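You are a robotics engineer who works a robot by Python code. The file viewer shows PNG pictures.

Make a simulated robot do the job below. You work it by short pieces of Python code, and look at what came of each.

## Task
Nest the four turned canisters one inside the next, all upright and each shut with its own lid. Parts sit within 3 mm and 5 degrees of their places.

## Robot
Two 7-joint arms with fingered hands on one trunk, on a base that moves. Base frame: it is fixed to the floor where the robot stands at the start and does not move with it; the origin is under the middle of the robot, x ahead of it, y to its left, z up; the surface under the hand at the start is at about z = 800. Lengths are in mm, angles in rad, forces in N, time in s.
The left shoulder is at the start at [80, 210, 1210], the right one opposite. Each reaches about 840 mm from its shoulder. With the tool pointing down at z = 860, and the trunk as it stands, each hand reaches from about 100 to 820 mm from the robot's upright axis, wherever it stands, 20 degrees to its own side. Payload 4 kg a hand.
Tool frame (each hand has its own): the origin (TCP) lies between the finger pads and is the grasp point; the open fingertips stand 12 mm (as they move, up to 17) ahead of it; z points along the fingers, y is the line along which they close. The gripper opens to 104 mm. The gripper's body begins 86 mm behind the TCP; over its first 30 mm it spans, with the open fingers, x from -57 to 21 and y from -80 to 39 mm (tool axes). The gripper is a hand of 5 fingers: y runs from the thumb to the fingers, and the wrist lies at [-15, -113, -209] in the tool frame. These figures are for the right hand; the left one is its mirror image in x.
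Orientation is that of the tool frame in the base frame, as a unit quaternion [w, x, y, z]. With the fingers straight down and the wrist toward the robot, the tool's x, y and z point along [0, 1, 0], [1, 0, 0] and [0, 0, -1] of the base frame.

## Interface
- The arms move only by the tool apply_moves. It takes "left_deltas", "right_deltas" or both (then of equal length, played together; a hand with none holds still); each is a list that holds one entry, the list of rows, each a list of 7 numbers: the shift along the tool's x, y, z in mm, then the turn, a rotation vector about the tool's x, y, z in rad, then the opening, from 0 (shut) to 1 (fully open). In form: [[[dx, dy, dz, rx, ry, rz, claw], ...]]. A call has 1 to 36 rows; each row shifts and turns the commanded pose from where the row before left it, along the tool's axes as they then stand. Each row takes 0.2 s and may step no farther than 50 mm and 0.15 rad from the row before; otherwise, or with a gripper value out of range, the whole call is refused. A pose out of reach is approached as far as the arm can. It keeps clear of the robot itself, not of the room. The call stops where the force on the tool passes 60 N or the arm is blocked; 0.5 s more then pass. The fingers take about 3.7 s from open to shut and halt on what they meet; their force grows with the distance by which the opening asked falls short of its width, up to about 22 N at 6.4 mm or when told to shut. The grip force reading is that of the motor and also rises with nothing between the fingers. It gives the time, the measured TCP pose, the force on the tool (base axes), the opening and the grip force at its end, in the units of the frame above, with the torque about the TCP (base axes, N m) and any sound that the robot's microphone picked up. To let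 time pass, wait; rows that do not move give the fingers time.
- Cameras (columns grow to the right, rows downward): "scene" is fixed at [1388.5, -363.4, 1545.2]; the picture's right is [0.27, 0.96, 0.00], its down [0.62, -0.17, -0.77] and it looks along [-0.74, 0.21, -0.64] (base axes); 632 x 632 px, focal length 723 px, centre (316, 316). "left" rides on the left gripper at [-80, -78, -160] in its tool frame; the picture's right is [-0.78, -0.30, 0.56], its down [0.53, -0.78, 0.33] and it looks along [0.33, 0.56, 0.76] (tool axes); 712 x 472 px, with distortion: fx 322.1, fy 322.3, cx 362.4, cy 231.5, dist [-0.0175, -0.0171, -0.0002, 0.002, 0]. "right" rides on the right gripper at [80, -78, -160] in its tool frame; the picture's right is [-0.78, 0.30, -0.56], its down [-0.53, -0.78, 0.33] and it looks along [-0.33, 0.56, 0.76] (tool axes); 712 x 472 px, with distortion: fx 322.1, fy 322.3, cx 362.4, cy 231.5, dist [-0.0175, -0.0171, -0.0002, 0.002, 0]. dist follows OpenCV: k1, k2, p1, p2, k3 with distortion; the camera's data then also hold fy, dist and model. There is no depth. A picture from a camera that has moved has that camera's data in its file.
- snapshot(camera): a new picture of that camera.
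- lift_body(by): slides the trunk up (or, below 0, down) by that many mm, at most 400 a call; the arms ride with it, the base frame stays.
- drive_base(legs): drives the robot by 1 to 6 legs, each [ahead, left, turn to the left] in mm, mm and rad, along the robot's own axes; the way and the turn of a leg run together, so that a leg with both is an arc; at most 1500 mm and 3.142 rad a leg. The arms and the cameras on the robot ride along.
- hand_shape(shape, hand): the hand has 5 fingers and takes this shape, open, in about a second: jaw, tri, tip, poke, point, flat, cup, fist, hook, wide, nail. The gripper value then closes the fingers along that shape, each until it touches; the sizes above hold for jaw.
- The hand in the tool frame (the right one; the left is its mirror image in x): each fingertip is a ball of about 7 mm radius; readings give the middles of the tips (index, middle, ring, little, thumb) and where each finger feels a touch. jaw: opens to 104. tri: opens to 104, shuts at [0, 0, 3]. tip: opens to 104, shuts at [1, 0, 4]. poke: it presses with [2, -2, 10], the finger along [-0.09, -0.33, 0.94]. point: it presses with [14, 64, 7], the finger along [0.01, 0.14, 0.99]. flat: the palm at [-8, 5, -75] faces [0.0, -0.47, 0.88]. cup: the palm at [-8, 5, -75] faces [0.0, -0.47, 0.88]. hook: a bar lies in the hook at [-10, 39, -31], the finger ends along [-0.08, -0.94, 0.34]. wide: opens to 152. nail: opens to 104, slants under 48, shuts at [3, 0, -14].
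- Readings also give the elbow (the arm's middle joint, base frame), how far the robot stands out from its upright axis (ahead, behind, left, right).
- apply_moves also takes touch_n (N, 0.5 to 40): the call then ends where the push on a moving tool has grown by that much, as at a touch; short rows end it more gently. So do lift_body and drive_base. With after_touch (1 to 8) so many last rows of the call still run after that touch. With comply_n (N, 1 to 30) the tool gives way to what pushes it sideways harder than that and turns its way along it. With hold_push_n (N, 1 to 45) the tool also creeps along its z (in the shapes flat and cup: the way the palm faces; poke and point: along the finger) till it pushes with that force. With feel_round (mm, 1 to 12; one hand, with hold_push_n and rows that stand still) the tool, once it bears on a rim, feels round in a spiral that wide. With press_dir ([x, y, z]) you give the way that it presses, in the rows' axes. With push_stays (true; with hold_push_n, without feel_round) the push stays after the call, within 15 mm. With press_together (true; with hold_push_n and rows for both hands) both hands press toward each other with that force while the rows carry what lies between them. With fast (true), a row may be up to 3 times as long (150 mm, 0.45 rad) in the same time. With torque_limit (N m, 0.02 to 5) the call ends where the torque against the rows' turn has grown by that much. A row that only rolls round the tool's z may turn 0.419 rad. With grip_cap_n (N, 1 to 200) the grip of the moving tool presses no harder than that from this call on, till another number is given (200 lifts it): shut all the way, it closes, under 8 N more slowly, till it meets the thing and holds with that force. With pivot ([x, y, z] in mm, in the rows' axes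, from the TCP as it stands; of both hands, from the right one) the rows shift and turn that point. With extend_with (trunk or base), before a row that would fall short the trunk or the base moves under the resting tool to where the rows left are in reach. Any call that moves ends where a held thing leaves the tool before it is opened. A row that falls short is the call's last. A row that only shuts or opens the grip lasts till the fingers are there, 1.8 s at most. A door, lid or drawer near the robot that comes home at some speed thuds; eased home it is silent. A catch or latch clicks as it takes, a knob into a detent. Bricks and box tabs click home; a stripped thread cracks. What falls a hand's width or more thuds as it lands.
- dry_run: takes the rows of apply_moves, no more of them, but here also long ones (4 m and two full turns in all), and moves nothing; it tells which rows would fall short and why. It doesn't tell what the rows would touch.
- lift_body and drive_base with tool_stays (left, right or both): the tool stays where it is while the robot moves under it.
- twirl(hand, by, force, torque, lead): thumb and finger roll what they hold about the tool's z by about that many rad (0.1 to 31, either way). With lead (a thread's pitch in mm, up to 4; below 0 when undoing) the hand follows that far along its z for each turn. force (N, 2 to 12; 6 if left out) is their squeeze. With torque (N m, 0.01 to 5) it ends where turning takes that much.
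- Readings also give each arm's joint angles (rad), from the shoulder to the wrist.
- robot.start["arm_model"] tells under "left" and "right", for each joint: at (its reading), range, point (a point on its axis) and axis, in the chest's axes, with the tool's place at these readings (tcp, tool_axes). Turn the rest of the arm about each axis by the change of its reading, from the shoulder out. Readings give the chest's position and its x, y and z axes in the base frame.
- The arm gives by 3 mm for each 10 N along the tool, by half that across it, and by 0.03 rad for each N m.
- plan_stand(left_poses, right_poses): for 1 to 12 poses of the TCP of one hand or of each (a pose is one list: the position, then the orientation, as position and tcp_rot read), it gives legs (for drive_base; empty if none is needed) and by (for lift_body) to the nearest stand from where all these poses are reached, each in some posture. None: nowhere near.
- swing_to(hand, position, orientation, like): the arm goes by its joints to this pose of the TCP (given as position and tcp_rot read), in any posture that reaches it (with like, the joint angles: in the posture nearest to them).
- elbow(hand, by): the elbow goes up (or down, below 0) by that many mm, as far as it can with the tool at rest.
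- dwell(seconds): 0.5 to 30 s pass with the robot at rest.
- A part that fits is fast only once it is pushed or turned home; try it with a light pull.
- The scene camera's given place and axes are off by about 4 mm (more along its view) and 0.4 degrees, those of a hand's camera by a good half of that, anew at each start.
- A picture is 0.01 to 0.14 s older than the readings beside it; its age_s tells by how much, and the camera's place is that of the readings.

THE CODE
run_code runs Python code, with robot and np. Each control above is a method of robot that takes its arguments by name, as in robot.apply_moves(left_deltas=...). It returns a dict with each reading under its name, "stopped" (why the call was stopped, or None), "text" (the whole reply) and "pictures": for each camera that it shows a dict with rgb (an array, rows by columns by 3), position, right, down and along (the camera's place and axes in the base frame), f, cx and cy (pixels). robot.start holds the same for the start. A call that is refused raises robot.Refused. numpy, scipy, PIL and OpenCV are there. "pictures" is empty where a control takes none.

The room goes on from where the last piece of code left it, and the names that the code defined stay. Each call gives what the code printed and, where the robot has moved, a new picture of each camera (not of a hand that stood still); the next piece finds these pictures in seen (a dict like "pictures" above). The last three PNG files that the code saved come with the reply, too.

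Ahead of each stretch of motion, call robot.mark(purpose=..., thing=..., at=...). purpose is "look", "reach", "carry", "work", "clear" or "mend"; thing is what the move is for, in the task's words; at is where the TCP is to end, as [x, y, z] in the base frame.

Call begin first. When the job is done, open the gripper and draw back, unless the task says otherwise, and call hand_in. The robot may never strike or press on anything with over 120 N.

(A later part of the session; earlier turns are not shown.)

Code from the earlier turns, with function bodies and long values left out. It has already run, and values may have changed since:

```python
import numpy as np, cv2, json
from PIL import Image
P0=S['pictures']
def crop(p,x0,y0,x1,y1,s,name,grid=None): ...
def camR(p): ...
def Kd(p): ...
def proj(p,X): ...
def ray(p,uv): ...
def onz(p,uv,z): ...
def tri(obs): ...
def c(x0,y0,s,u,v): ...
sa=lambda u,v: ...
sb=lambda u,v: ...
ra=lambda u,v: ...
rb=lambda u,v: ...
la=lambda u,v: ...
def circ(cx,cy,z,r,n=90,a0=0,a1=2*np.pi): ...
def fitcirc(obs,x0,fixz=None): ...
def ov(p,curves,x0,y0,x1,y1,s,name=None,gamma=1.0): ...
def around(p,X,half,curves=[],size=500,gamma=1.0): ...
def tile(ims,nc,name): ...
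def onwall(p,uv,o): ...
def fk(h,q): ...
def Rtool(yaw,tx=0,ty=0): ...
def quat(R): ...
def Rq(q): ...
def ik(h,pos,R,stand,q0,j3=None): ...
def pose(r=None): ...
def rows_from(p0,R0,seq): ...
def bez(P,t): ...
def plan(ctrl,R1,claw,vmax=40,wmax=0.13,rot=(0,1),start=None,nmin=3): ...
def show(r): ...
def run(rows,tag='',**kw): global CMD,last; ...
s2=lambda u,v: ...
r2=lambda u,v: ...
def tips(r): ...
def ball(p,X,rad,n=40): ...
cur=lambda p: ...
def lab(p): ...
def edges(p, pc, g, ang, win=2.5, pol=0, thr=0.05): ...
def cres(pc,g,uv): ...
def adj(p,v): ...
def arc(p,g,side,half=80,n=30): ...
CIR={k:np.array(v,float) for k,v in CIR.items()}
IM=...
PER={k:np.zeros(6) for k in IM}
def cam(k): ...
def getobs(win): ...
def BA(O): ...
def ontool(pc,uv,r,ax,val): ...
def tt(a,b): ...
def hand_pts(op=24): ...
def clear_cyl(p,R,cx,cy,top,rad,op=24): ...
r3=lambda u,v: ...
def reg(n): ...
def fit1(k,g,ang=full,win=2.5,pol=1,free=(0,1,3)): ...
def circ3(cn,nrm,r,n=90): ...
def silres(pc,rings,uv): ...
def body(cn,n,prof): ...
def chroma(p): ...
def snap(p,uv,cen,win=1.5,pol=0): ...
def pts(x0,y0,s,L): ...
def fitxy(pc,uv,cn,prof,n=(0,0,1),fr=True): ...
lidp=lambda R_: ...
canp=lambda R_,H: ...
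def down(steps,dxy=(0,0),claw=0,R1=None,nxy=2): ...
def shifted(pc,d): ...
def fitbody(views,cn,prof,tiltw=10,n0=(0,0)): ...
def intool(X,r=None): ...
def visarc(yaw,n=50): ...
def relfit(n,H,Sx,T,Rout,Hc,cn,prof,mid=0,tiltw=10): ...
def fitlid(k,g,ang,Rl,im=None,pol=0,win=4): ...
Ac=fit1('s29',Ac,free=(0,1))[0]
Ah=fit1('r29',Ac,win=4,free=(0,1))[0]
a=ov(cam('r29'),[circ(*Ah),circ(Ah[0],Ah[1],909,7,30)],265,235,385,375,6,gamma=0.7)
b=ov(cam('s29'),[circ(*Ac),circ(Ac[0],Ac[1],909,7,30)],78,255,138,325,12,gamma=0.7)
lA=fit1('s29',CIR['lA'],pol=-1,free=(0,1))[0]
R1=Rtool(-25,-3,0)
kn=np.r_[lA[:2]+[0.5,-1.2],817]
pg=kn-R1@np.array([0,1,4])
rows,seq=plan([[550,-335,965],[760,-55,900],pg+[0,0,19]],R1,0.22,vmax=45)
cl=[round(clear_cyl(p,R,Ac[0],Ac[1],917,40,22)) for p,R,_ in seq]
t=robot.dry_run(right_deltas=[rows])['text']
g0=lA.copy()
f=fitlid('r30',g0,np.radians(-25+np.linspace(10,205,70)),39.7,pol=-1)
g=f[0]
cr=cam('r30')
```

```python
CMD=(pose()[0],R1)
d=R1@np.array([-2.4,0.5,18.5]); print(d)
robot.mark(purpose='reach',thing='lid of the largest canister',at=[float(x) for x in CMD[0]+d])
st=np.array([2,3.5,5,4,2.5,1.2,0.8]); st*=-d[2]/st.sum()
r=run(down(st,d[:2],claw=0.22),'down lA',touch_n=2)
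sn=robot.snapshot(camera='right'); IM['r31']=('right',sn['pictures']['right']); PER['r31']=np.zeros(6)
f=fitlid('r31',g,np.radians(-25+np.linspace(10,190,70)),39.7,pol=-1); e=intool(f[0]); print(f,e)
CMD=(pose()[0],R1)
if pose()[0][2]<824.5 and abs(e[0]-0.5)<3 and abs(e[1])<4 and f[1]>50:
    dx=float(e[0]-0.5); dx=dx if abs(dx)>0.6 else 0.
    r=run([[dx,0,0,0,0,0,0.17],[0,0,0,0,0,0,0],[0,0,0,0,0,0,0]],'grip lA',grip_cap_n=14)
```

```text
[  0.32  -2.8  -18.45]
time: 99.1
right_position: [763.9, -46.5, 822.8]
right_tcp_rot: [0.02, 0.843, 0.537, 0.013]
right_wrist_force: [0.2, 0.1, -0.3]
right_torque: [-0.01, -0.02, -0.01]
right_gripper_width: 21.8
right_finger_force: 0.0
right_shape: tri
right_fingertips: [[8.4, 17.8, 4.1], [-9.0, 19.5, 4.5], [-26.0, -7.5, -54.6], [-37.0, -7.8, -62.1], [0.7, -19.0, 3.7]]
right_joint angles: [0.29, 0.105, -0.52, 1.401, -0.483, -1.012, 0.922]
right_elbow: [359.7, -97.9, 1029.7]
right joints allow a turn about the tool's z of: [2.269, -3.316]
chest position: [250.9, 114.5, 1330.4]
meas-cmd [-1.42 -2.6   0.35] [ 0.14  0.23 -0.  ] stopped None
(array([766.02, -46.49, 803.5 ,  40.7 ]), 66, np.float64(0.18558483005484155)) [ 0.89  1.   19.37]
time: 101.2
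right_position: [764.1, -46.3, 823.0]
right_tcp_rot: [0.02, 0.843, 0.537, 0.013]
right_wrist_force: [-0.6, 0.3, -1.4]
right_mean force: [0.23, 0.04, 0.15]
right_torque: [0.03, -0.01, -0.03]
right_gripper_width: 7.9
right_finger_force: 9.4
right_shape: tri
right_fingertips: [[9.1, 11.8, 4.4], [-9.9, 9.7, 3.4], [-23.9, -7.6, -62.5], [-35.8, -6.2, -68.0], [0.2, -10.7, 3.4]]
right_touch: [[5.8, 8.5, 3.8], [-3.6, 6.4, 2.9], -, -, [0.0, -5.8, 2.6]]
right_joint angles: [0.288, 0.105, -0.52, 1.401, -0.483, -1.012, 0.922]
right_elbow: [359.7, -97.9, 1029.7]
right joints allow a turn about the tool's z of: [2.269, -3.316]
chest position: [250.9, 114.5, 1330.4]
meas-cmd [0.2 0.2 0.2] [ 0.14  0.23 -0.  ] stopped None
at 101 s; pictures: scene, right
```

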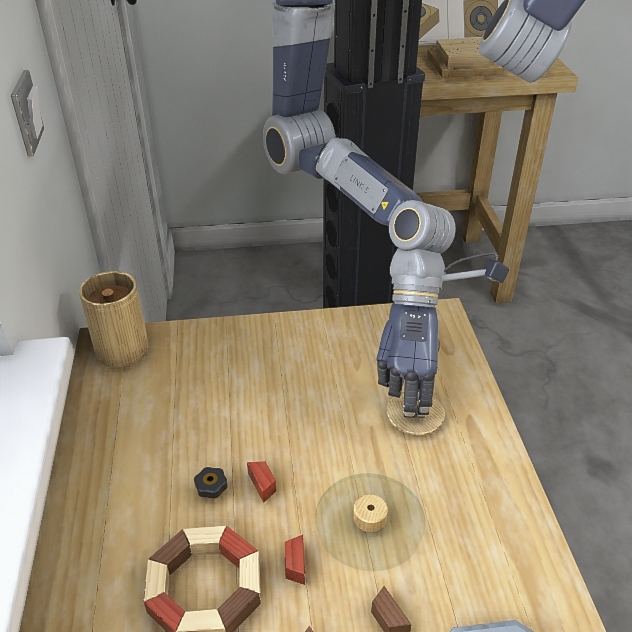

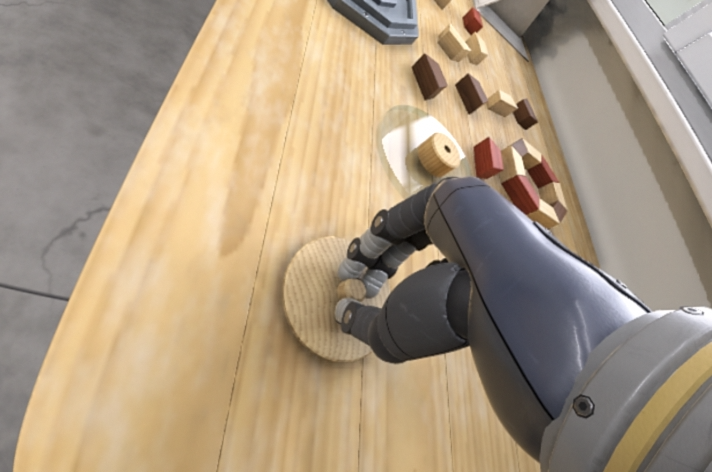

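```python
reg(32)
f=fitlid('r32',f[0],np.radians(-25+np.linspace(10,180,70)),39.7,pol=-1); e=intool(f[0]); print(f,e)
Ct=np.array([1.0,0.8,20])
CMD=(pose()[0]+[0.5,1,0],R1)
R1=Rtool(-85,-3,0); p1=np.r_[Ac[:2]-(R1@Ct)[:2]+[0.3,-0.8],951]
rows,seq=plan([[755,-65,910],[545,-370,985],[p1[0]+2,p1[1]+5,970],p1],R1,0,vmax=42)
ok=True
for p,R,_ in seq:
    d=np.hypot(*(p[:2]-Ac[:2]))-80; print(p.round(),round(d),round(p[2]-27-917),end=' | ')
    if d<25 and p[2]-27-917<6: ok=False
t=robot.dry_run(right_deltas=[rows])['text'];print(t)
if t.startswith('every row') and ok:
    robot.mark(purpose='carry',thing='lid of the largest canister',at=[float(p1[0]),float(p1[1]),938.])
    r=run(rows,'lA over A')
```

```text
(array([767.62, -46.4 , 803.5 ,  40.39]), 65, np.float64(0.11280649691012132)) [ 1.39  2.3  19.63]
[764. -47. 828.] 373 -116 | [760. -54. 841.] 365 -103 | [749. -70. 858.] 346 -86 | [732. -95. 877.] 315 -67 | [ 712. -126.  894.] 278 -50 | [ 690. -158.  909.] 239 -35 | [ 668. -191.  921.] 200 -23 | [ 646. -224.  933.] 160 -11 | [ 624. -257.  942.] 120 -2 | [ 601. -291.  951.] 80 7 | [ 579. -324.  957.] 39 13 | [ 556. -358.  962.] -2 18 | [ 537. -389.  964.] -38 20 | [ 523. -410.  962.] -63 18 | [ 516. -422.  955.] -77 11 | [ 515. -425.  951.] -79 7 | every row is in reach
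right fingertips at the last pose, as now bent (base frame): [[526.0, -437.0, 947.0], [508.0, -436.0, 948.0], [491.0, -417.0, 1012.0], [479.0, -418.0, 1018.0], [515.0, -415.0, 947.0]]
time: 104.8
right_position: [516.3, -426.2, 950.9]
right_tcp_rot: [0.027, 0.999, 0.044, -0.001]
right_wrist_force: [0.0, -0.6, -0.8]
right_torque: [0.02, -0.04, -0.01]
right_gripper_width: 7.8
right_finger_force: 9.9
right_shape: tri
right_fingertips: [[9.3, 10.8, 4.4], [-9.4, 9.9, 5.0], [-24.6, -4.5, -65.5], [-36.8, -5.5, -71.2], [0.2, -12.0, 3.0]]
right_touch: [[7.6, 6.5, 4.0], [-3.7, 6.9, 3.9], -, -, [0.0, -7.2, 2.7]]
right_joint angles: [0.867, 0.014, 0.202, 1.916, -0.33, -1.307, 0.478]
right_elbow: [337.1, -75.5, 1034.0]
right joints allow a turn about the tool's z of: [3.142, -4.189]
chest position: [250.0, 113.6, 1331.1]
meas-cmd [ 1.45 -1.67 -0.1 ] [-0.11  0.24  0.04] stopped None
at 105 s; pictures: scene, right
```

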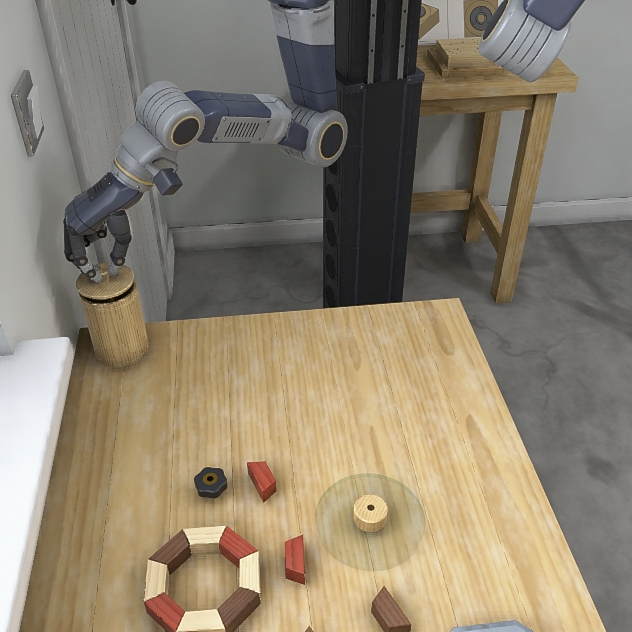

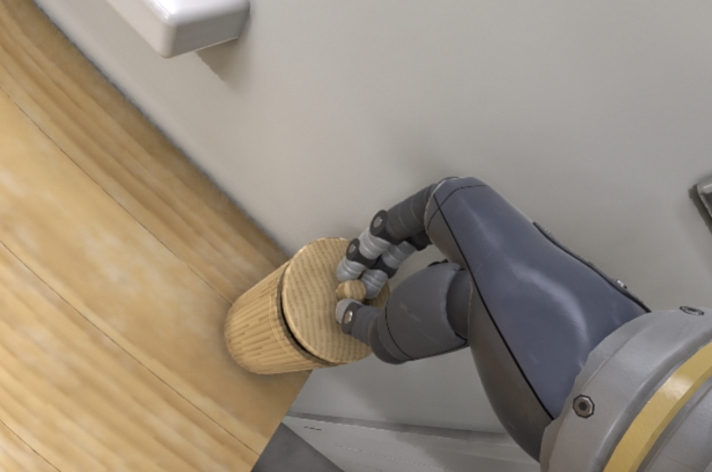

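```python
reg(33)
p,R=pose(); Lw=p+R@Ct; print(Lw)
ov(cam('r33'),[],215,228,400,383,6,'b.png',gamma=0.9); ov(cam('s33'),[],65,252,160,372,9,'c.png',gamma=0.8)
```

```text
[ 517.37 -427.99  930.97]
at 105 s; pictures: b.png, c.png
```

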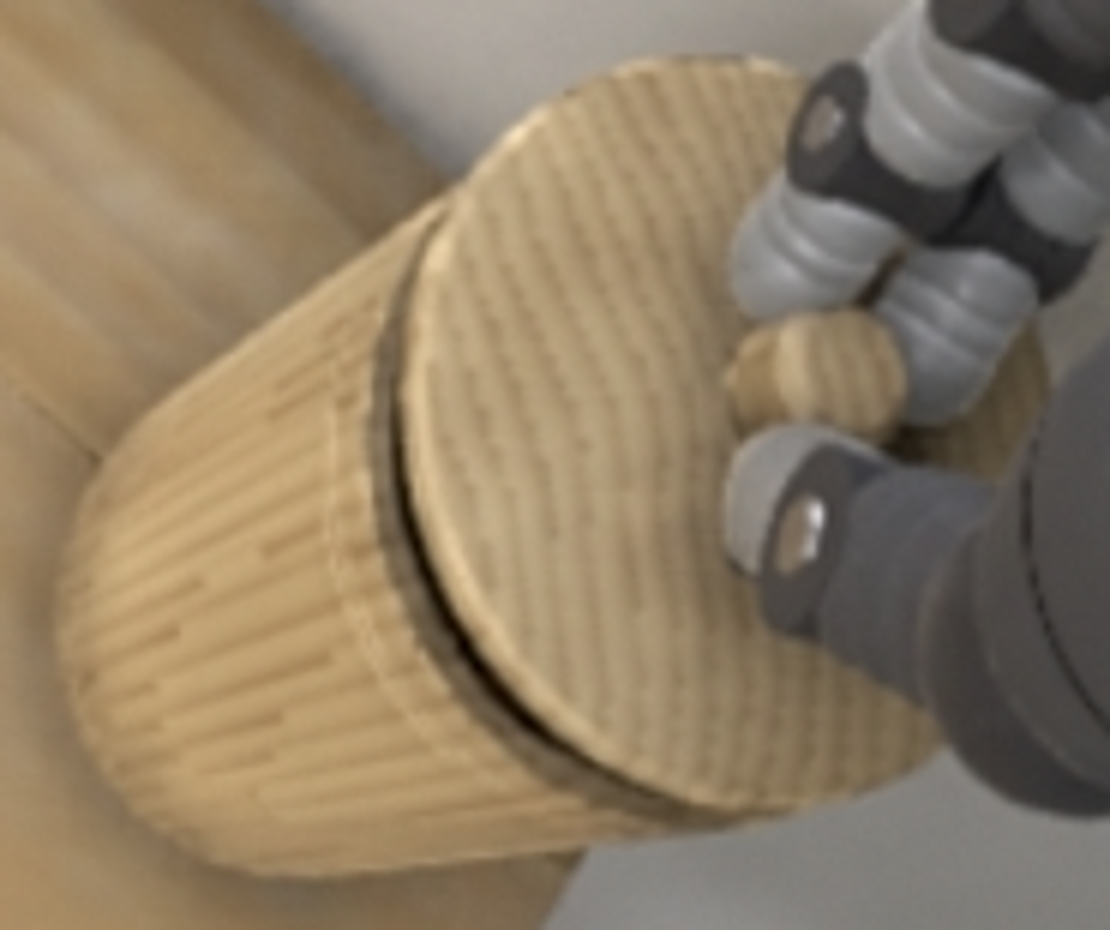

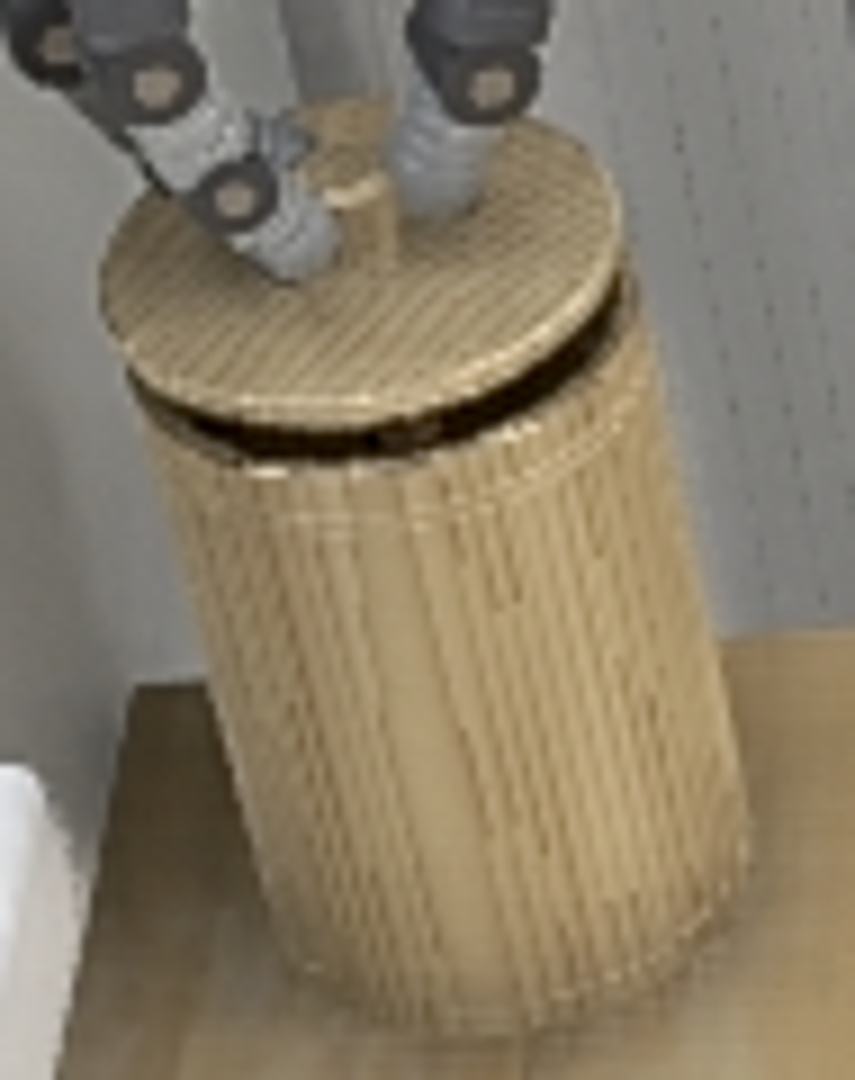

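```python
H={'held':pts(215,228,6,[(399,410),(415,520),(455,615),(520,700),(600,765),(700,807),(790,811),(880,787),(410,300),(480,160),(560,92),(660,58),(750,57),(1048,370)]),
   'out':pts(215,228,6,[(57,620),(80,730),(160,835),(290,880),(450,865),(620,841),(85,490),(160,402),(280,312),(420,208)])}
ro=pts(215,228,6,[(372,440),(383,545),(415,635),(470,710),(550,778),(640,818),(378,345),(405,270)])
Sx={'held':pts(65,252,9,[(99,290),(130,365),(200,413),(320,429),(440,406),(540,358),(600,295),(623,220),(595,155),(545,121),(120,225)]),
   'rim':pts(65,252,9,[(200,435),(260,455),(340,460),(440,443),(530,407),(600,348)]),
   'out':pts(65,252,9,[(140,430),(185,590),(225,760),(262,900),(640,290),(682,470),(715,620),(750,820)])}
o=relfit(33,H,Sx,Ac,39.7,120.5,Lw,lidp(39.7))
ro=snap(IM['r33'][1],ro,proj(cam('r33'),Ac[:3])[0],0.8,1); a=fitxy(cam('r33'),ro,Ac[:3],[(0,39.3)]); print('outer rim',a)
o2=fitbody([(shifted(cam('r33'),Ac[:2]-a[0][:2]),H['held']),(cam('s33'),Sx['held'])],Lw,lidp(39.7)); print(o2[0]-Ac[:3],o2[1:])
```

```text
r33 out (array([ 516.21, -428.56,    0.91]), 0.32)
r33 held (array([ 517.05, -429.15,    0.96]), 0.39)
s33 rim (array([ 515.57, -425.53,    0.  ]), 0.25)
s33 out (array([ 518.78, -425.13,    0.14]), 0.33)
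s33 held (array([ 517.69, -426.26,    0.66]), 0.35)
offset [ 0.99 -0.47 14.75] tilt (array([0.45, 0.73]), np.float64(0.77), 0.37)
outer rim (array([ 515.86, -428.29,    0.36]), 0.18)
[ 1.46 -0.71 14.7 ] (array([0.8 , 0.18]), np.float64(0.8), 0.27)
at 105 s; pictures: none, as the robot has not moved
```

```python
CMD=(pose()[0],R1)
robot.mark(purpose='carry',thing='lid of the largest canister',at=[515,-425.6,938])
r=run(down([1.5,2.5,2.5,2,1.5]+[1]*7,(-1.2,0.6)),'lA on A',touch_n=2.5)
```

```text
time: 107.2
right_position: [514.5, -425.9, 940.3]
right_tcp_rot: [0.027, 0.999, 0.045, -0.003]
right_wrist_force: [0.1, 0.1, 0.6]
right_torque: [0.02, 0.03, -0.03]
right_gripper_width: 7.3
right_finger_force: 12.2
right_shape: tri
right_fingertips: [[9.3, 10.8, 4.4], [-7.2, 10.1, 4.6], [-24.6, -4.5, -65.5], [-36.8, -5.5, -71.2], [-0.2, -11.7, 3.3]]
right_touch: [[6.9, 7.6, 3.8], [-3.2, 7.3, 3.3], -, -, [0.4, -5.7, 2.7]]
right_joint angles: [0.867, -0.005, 0.206, 1.894, -0.328, -1.267, 0.49]
right_elbow: [334.7, -68.2, 1030.4]
right joints allow a turn about the tool's z of: [3.142, -4.189]
chest position: [249.9, 114.0, 1331.0]
stopped in row 10 (right hand): the force on the tool changed by as much as was asked; the commanded pose now lies on the row's line, as far along as the tool got
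meas-cmd [-0.6 -0.3  6.4] [-0.12  0.47  0.15] stopped stopped in row 10 (right hand): the force on the tool changed by as much as was asked; the commanded pose now lies on the row's line, as far along as the tool got
at 107 s; pictures: scene, right
```

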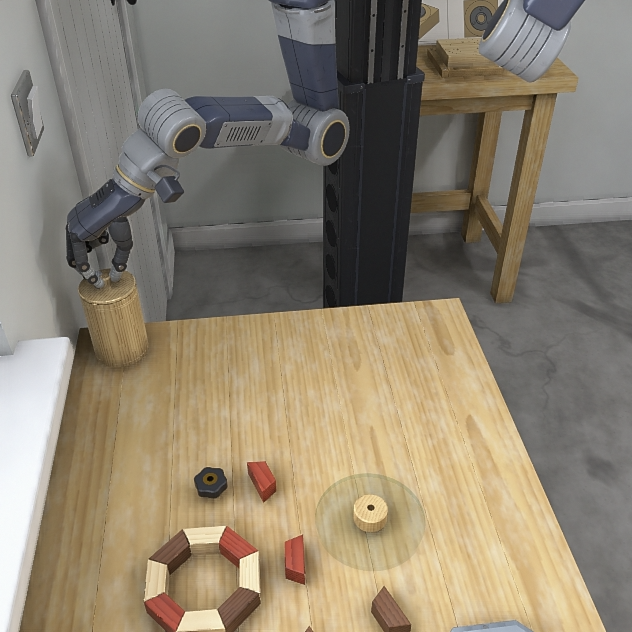

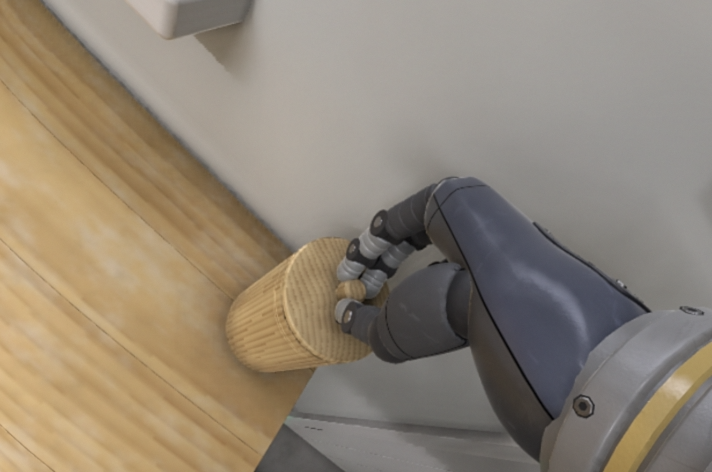

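```python
reg(34)
a=ov(cam('r34'),[],240,228,395,383,4.75,gamma=0.85); b=ov(cam('s34'),[],68,255,158,345,8.18,gamma=0.8)
tile([a,b],2,'a.png')
CMD=(pose()[0],R1)
robot.mark(purpose='work',thing='lid of the largest canister',at=[514.5,-425.9,937])
pd=[float(x) for x in CMD[1].T@np.array([0,0,-1.])]
r=run([[0,0,0,0,0,0,0]]*8,'press lA',hold_push_n=20,press_dir=pd)
```

```text
time: 109.3
right_position: [515.1, -423.3, 937.5]
right_tcp_rot: [0.031, 0.999, 0.043, 0.005]
right_wrist_force: [-0.9, 2.1, 19.0]
right_mean force: [-0.77, 1.74, 15.76]
right_torque: [0.17, -0.06, -0.02]
right_gripper_width: 7.4
right_finger_force: 14.0
right_shape: tri
right_fingertips: [[10.8, 12.3, 3.7], [-8.2, 9.2, 3.8], [-24.6, -4.5, -65.5], [-36.8, -5.5, -71.2], [1.0, -10.5, 1.8]]
right_touch: [[7.7, 7.7, 4.5], [-5.4, 6.8, 2.3], -, -, [1.3, -9.1, 6.3]]
right_joint angles: [0.866, -0.016, 0.208, 1.883, -0.326, -1.241, 0.504]
right_elbow: [331.3, -65.2, 1029.4]
right joints allow a turn about the tool's z of: [3.142, -4.014]
chest position: [249.4, 116.2, 1331.6]
heard: snap
meas-cmd [ 0.6  2.6 -2.8] [-0.53 -0.47 -0.06] stopped None
at 109 s; pictures: scene, left, a.png
```

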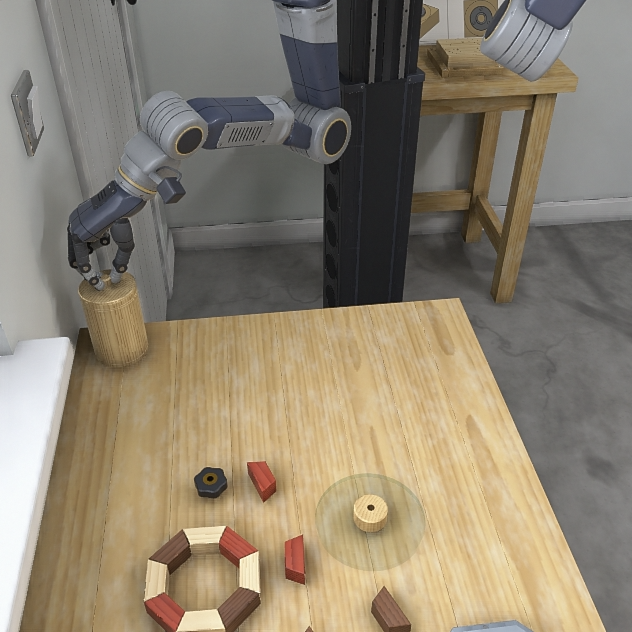

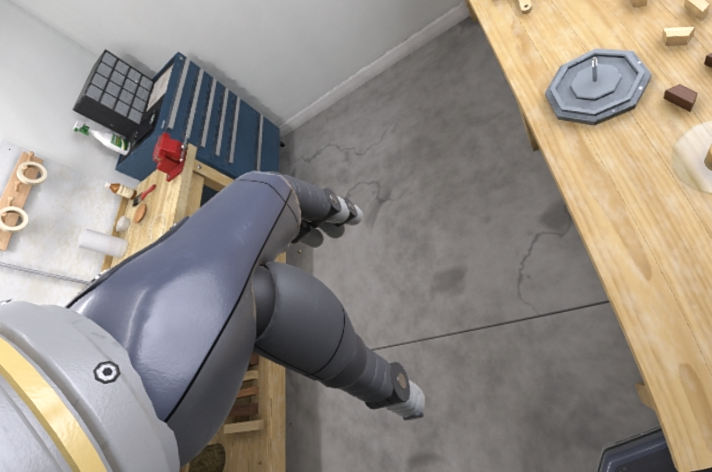

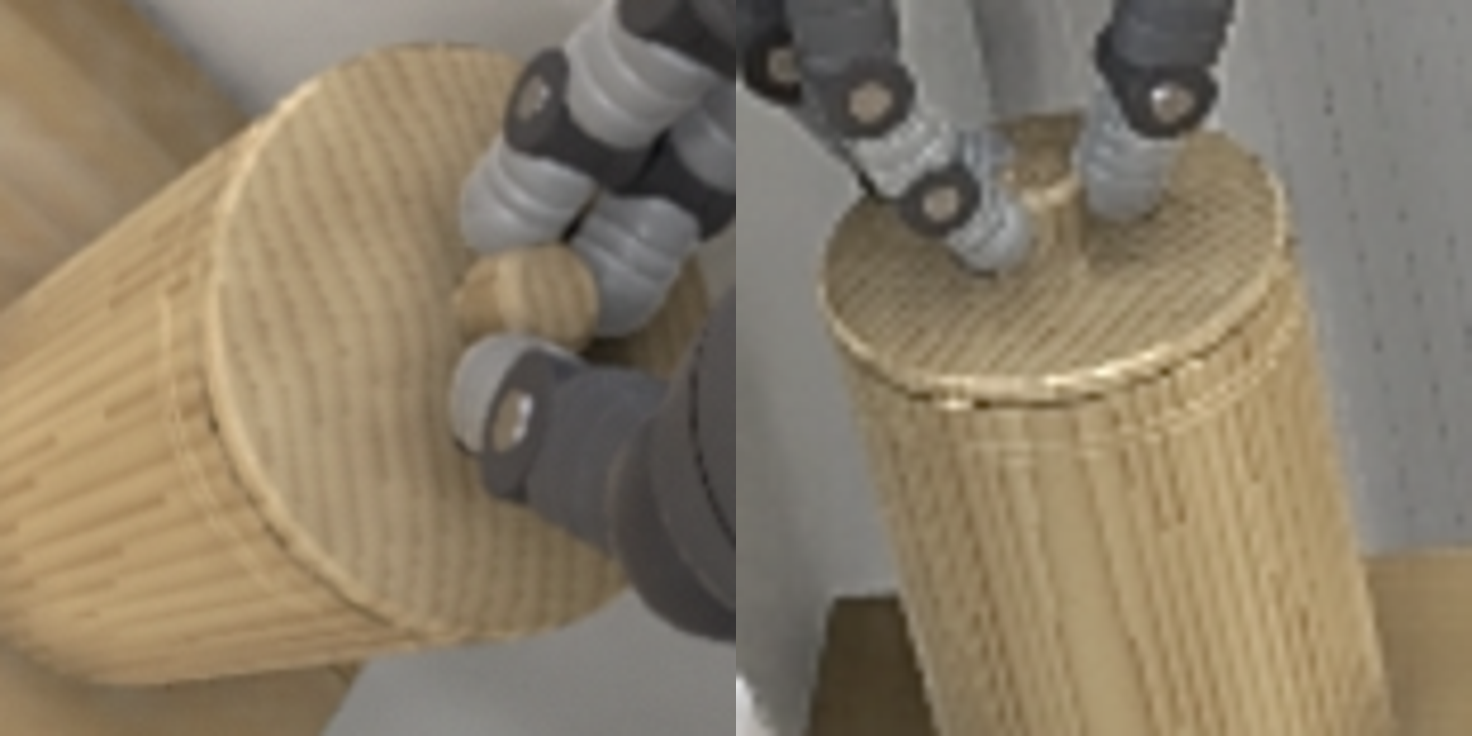

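```python
CMD=(pose()[0],R1)
robot.mark(purpose='work',thing='lid of the largest canister',at=[514.5,-425.5,941])
r=run(down([-3,-4,-3,-2,-1,-1,0,0,0,0]),'pull lA')
sn=robot.snapshot(camera='right'); ss=robot.snapshot(camera='scene')
a=ov(sn['pictures']['right'],[],215,215,400,400,4,gamma=0.85); b=ov(ss['pictures']['scene'],[],55,255,175,375,6.17,gamma=0.8)
tile([a,b],2,'a.png')
```

```text
time: 111.3
right_position: [513.7, -426.1, 938.6]
right_tcp_rot: [0.025, 0.999, 0.044, 0.0]
right_wrist_force: [0.1, -0.4, -2.2]
right_mean force: [-0.11, -0.11, -2.37]
right_torque: [0.02, -0.03, -0.01]
right_gripper_width: 9.0
right_finger_force: 14.1
right_shape: tri
right_fingertips: [[8.9, 12.5, 3.4], [-10.0, 8.6, 3.0], [-24.6, -4.5, -65.5], [-36.8, -5.5, -71.2], [1.0, -10.5, 1.8]]
right_touch: [[7.6, 8.8, 3.9], [-5.9, 5.7, 2.4], -, -, [0.4, -5.4, 2.5]]
right_joint angles: [0.866, -0.007, 0.209, 1.894, -0.325, -1.267, 0.49]
right_elbow: [331.5, -70.7, 1031.5]
right joints allow a turn about the tool's z of: [3.142, -4.189]
chest position: [251.3, 112.9, 1329.7]
meas-cmd [ -1.4  -2.8 -12.9] [0.13 0.14 0.04] stopped None
at 111 s; pictures: scene, left, a.png
```

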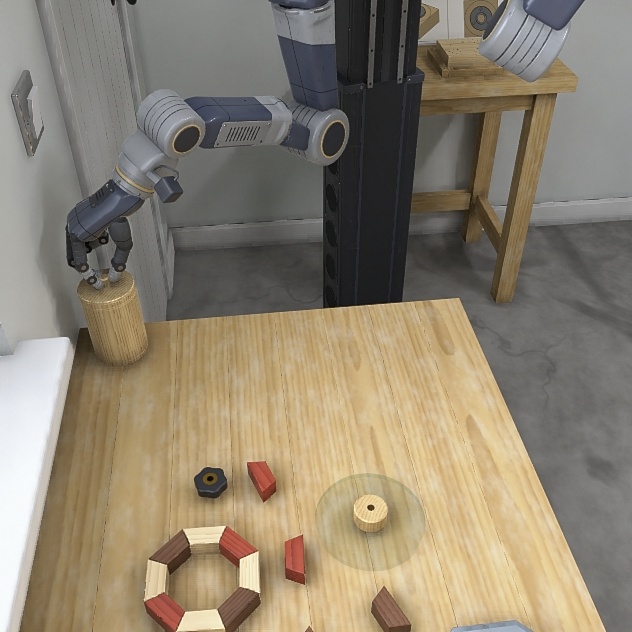

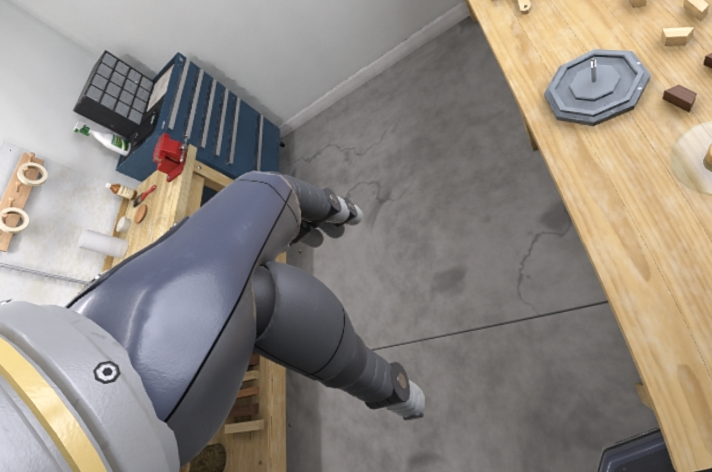

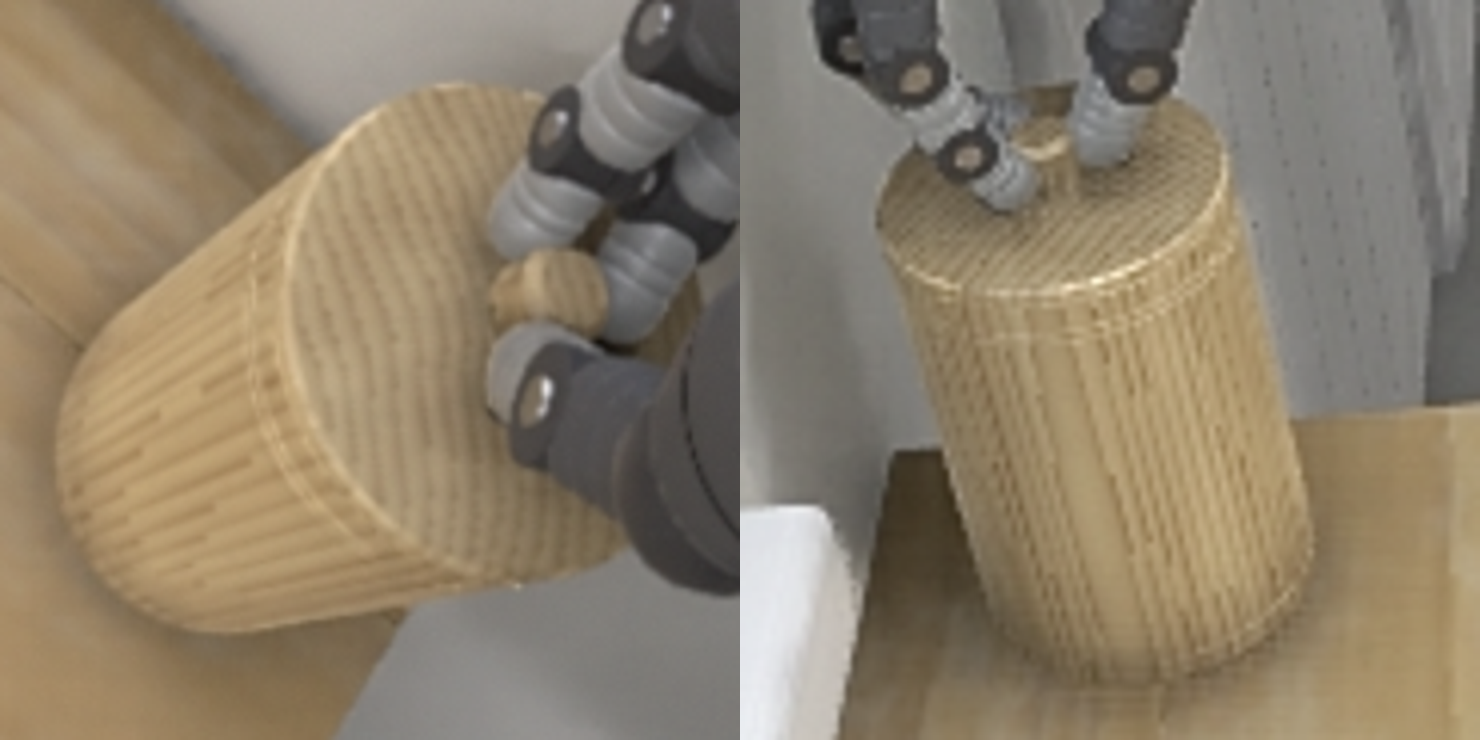

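```python
CMD=(pose()[0],R1)
robot.mark(purpose='work',thing='lid of the largest canister',at=[514,-426,937])
r=run(down([1,1,0.7,0.5,0,0]),'set down')
print(r.get('right_mean force'))
if r['right_mean force'][2]>-1.2:
    CMD=(pose()[0],R1); p0=CMD[0]; pe=np.array([540,-290,1010.])
    robot.mark(purpose='clear',thing='nested canisters',at=[float(x) for x in pe])
    rows,seq=plan([p0+[0,0,45],p0+[5,20,75],pe],R1,lambda u:0.28 if u<0.25 else 1.0,vmax=22)
    print([round(clear_cyl(p,R1,Ac[0],Ac[1],935,8,26)) for p,_,_ in seq])
    r=run([[0,0,0,0,0,0,0.28]]+rows,'clear')
```

```text
time: 112.6
right_position: [513.7, -426.0, 937.6]
right_tcp_rot: [0.027, 0.999, 0.044, -0.001]
right_wrist_force: [-0.9, 0.4, 2.4]
right_mean force: [-1.13, -0.4, 2.67]
right_torque: [-0.02, -0.01, 0.01]
right_gripper_width: 7.7
right_finger_force: 14.5
right_shape: tri
right_fingertips: [[8.9, 12.5, 3.4], [-10.0, 8.6, 3.0], [-24.6, -4.5, -65.5], [-36.8, -5.5, -71.2], [1.0, -10.5, 1.8]]
right_touch: [[6.6, 7.5, 3.7], [-6.0, 6.0, 3.7], -, -, [1.0, -5.0, 2.6]]
right_joint angles: [0.864, -0.01, 0.209, 1.892, -0.326, -1.26, 0.496]
right_elbow: [332.0, -65.8, 1033.6]
right joints allow a turn about the tool's z of: [3.142, -4.189]
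chest position: [249.7, 114.3, 1330.7]
meas-cmd [0.  0.1 2.2] [-0.11  0.24  0.04] stopped None
[-1.13, -0.4, 2.67]
[6, 12, 27, 43, 53, 65, 78, 93, 109, 118, 121]
time: 116.3
right_position: [540.0, -289.3, 1008.7]
right_tcp_rot: [0.026, 0.999, 0.044, 0.0]
right_wrist_force: [0.1, 0.1, 0.4]
right_torque: [0.01, -0.02, 0.0]
right_gripper_width: 98.9
right_finger_force: 0.0
right_shape: tri
right_fingertips: [[8.9, 59.6, 3.1], [-8.9, 57.9, 4.2], [-25.2, -7.0, -55.7], [-36.2, -8.4, -62.3], [0.1, -58.7, 2.7]]
right_joint angles: [0.585, -0.131, -0.056, 2.264, -0.602, -1.702, 0.822]
right_elbow: [294.5, -62.0, 1038.1]
right joints allow a turn about the tool's z of: [0.349, -1.745]
chest position: [250.0, 114.4, 1330.7]
meas-cmd [ 0.   0.7 -1.3] [0.01 0.13 0.04] stopped None
at 116 s; pictures: scene, right
```

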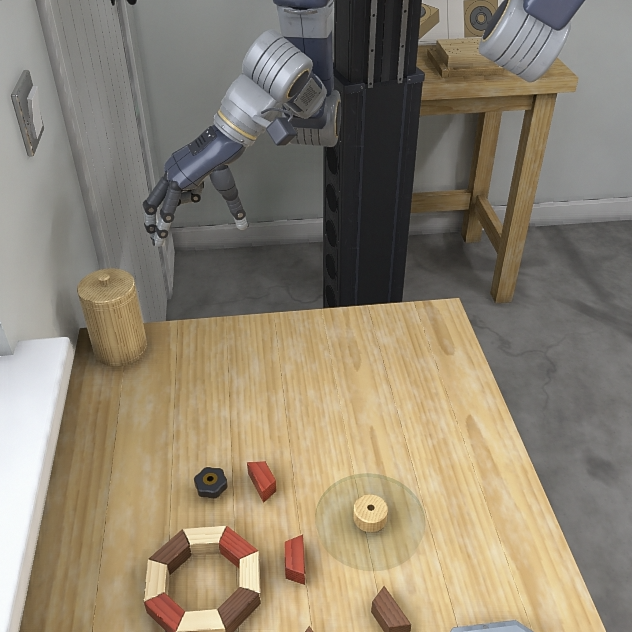

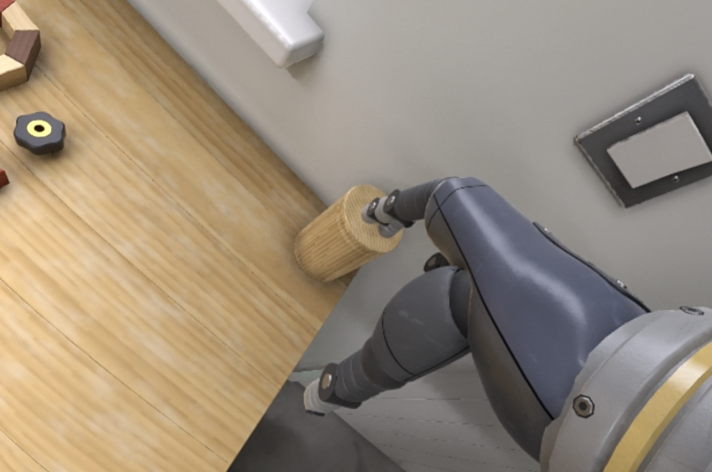

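```python
a=ov(P0['scene'],[],55,255,175,375,6,gamma=0.8); b=ov(seen['scene'],[],55,255,175,375,6,gamma=0.8)
tile([a,b],2,'a.png')
d=np.abs(seen['scene']['rgb'].astype(int)-P0['scene']['rgb'].astype(int)).sum(2)
Image.fromarray(np.clip(d*1.5,0,255).astype(np.uint8)).save('c.png')
```

```text
at 116 s; pictures: a.png, c.png
```

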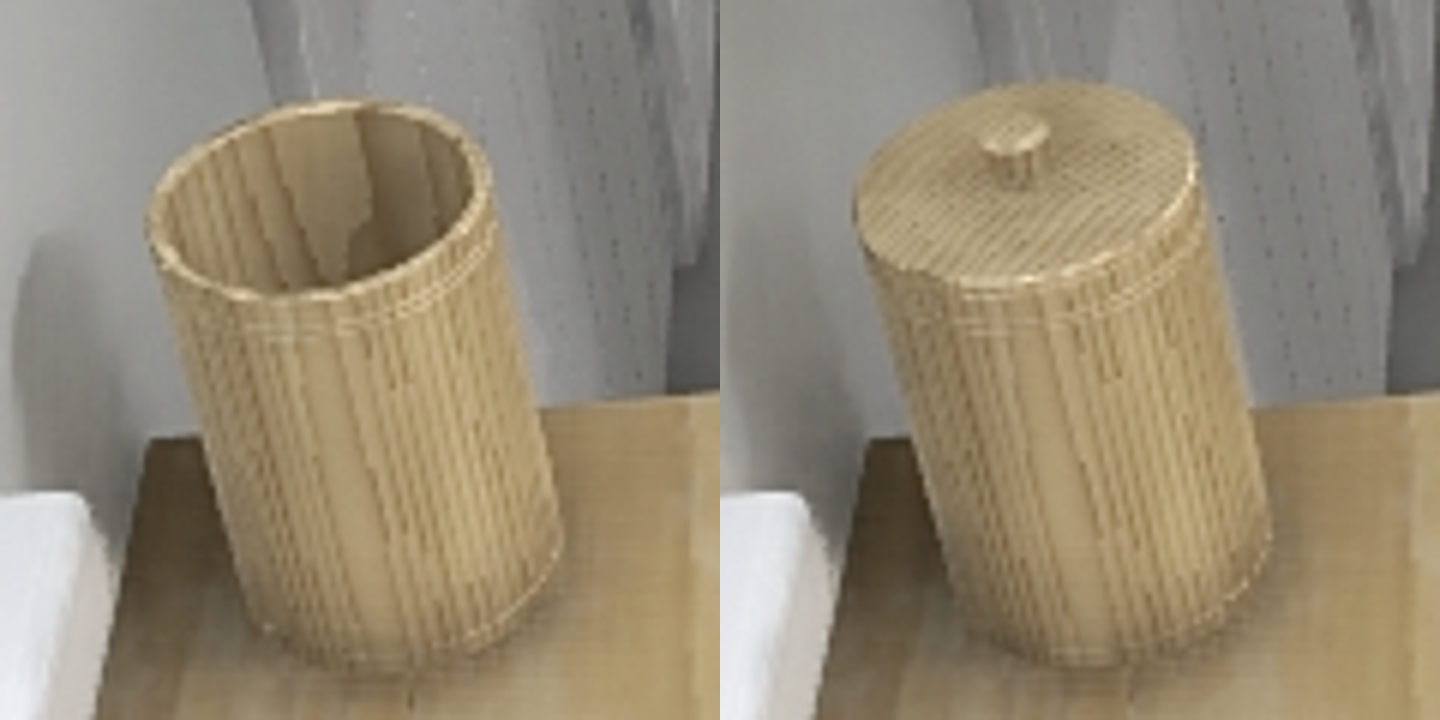

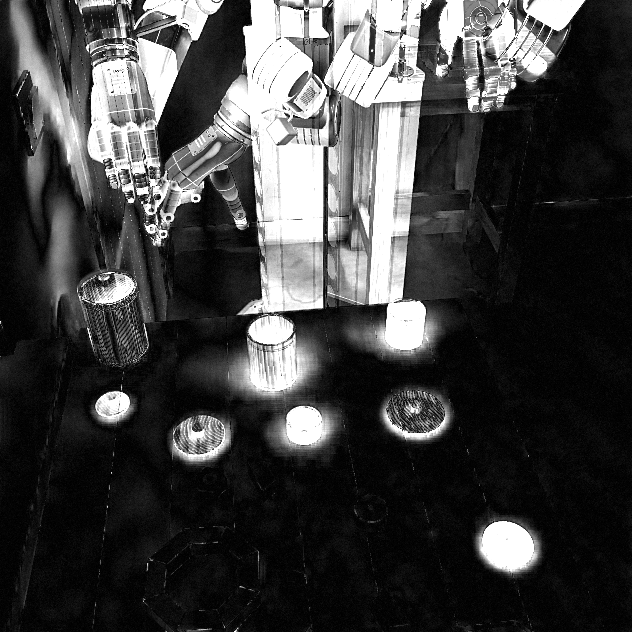

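Request:
hand_in()

```text
Handed in.
```

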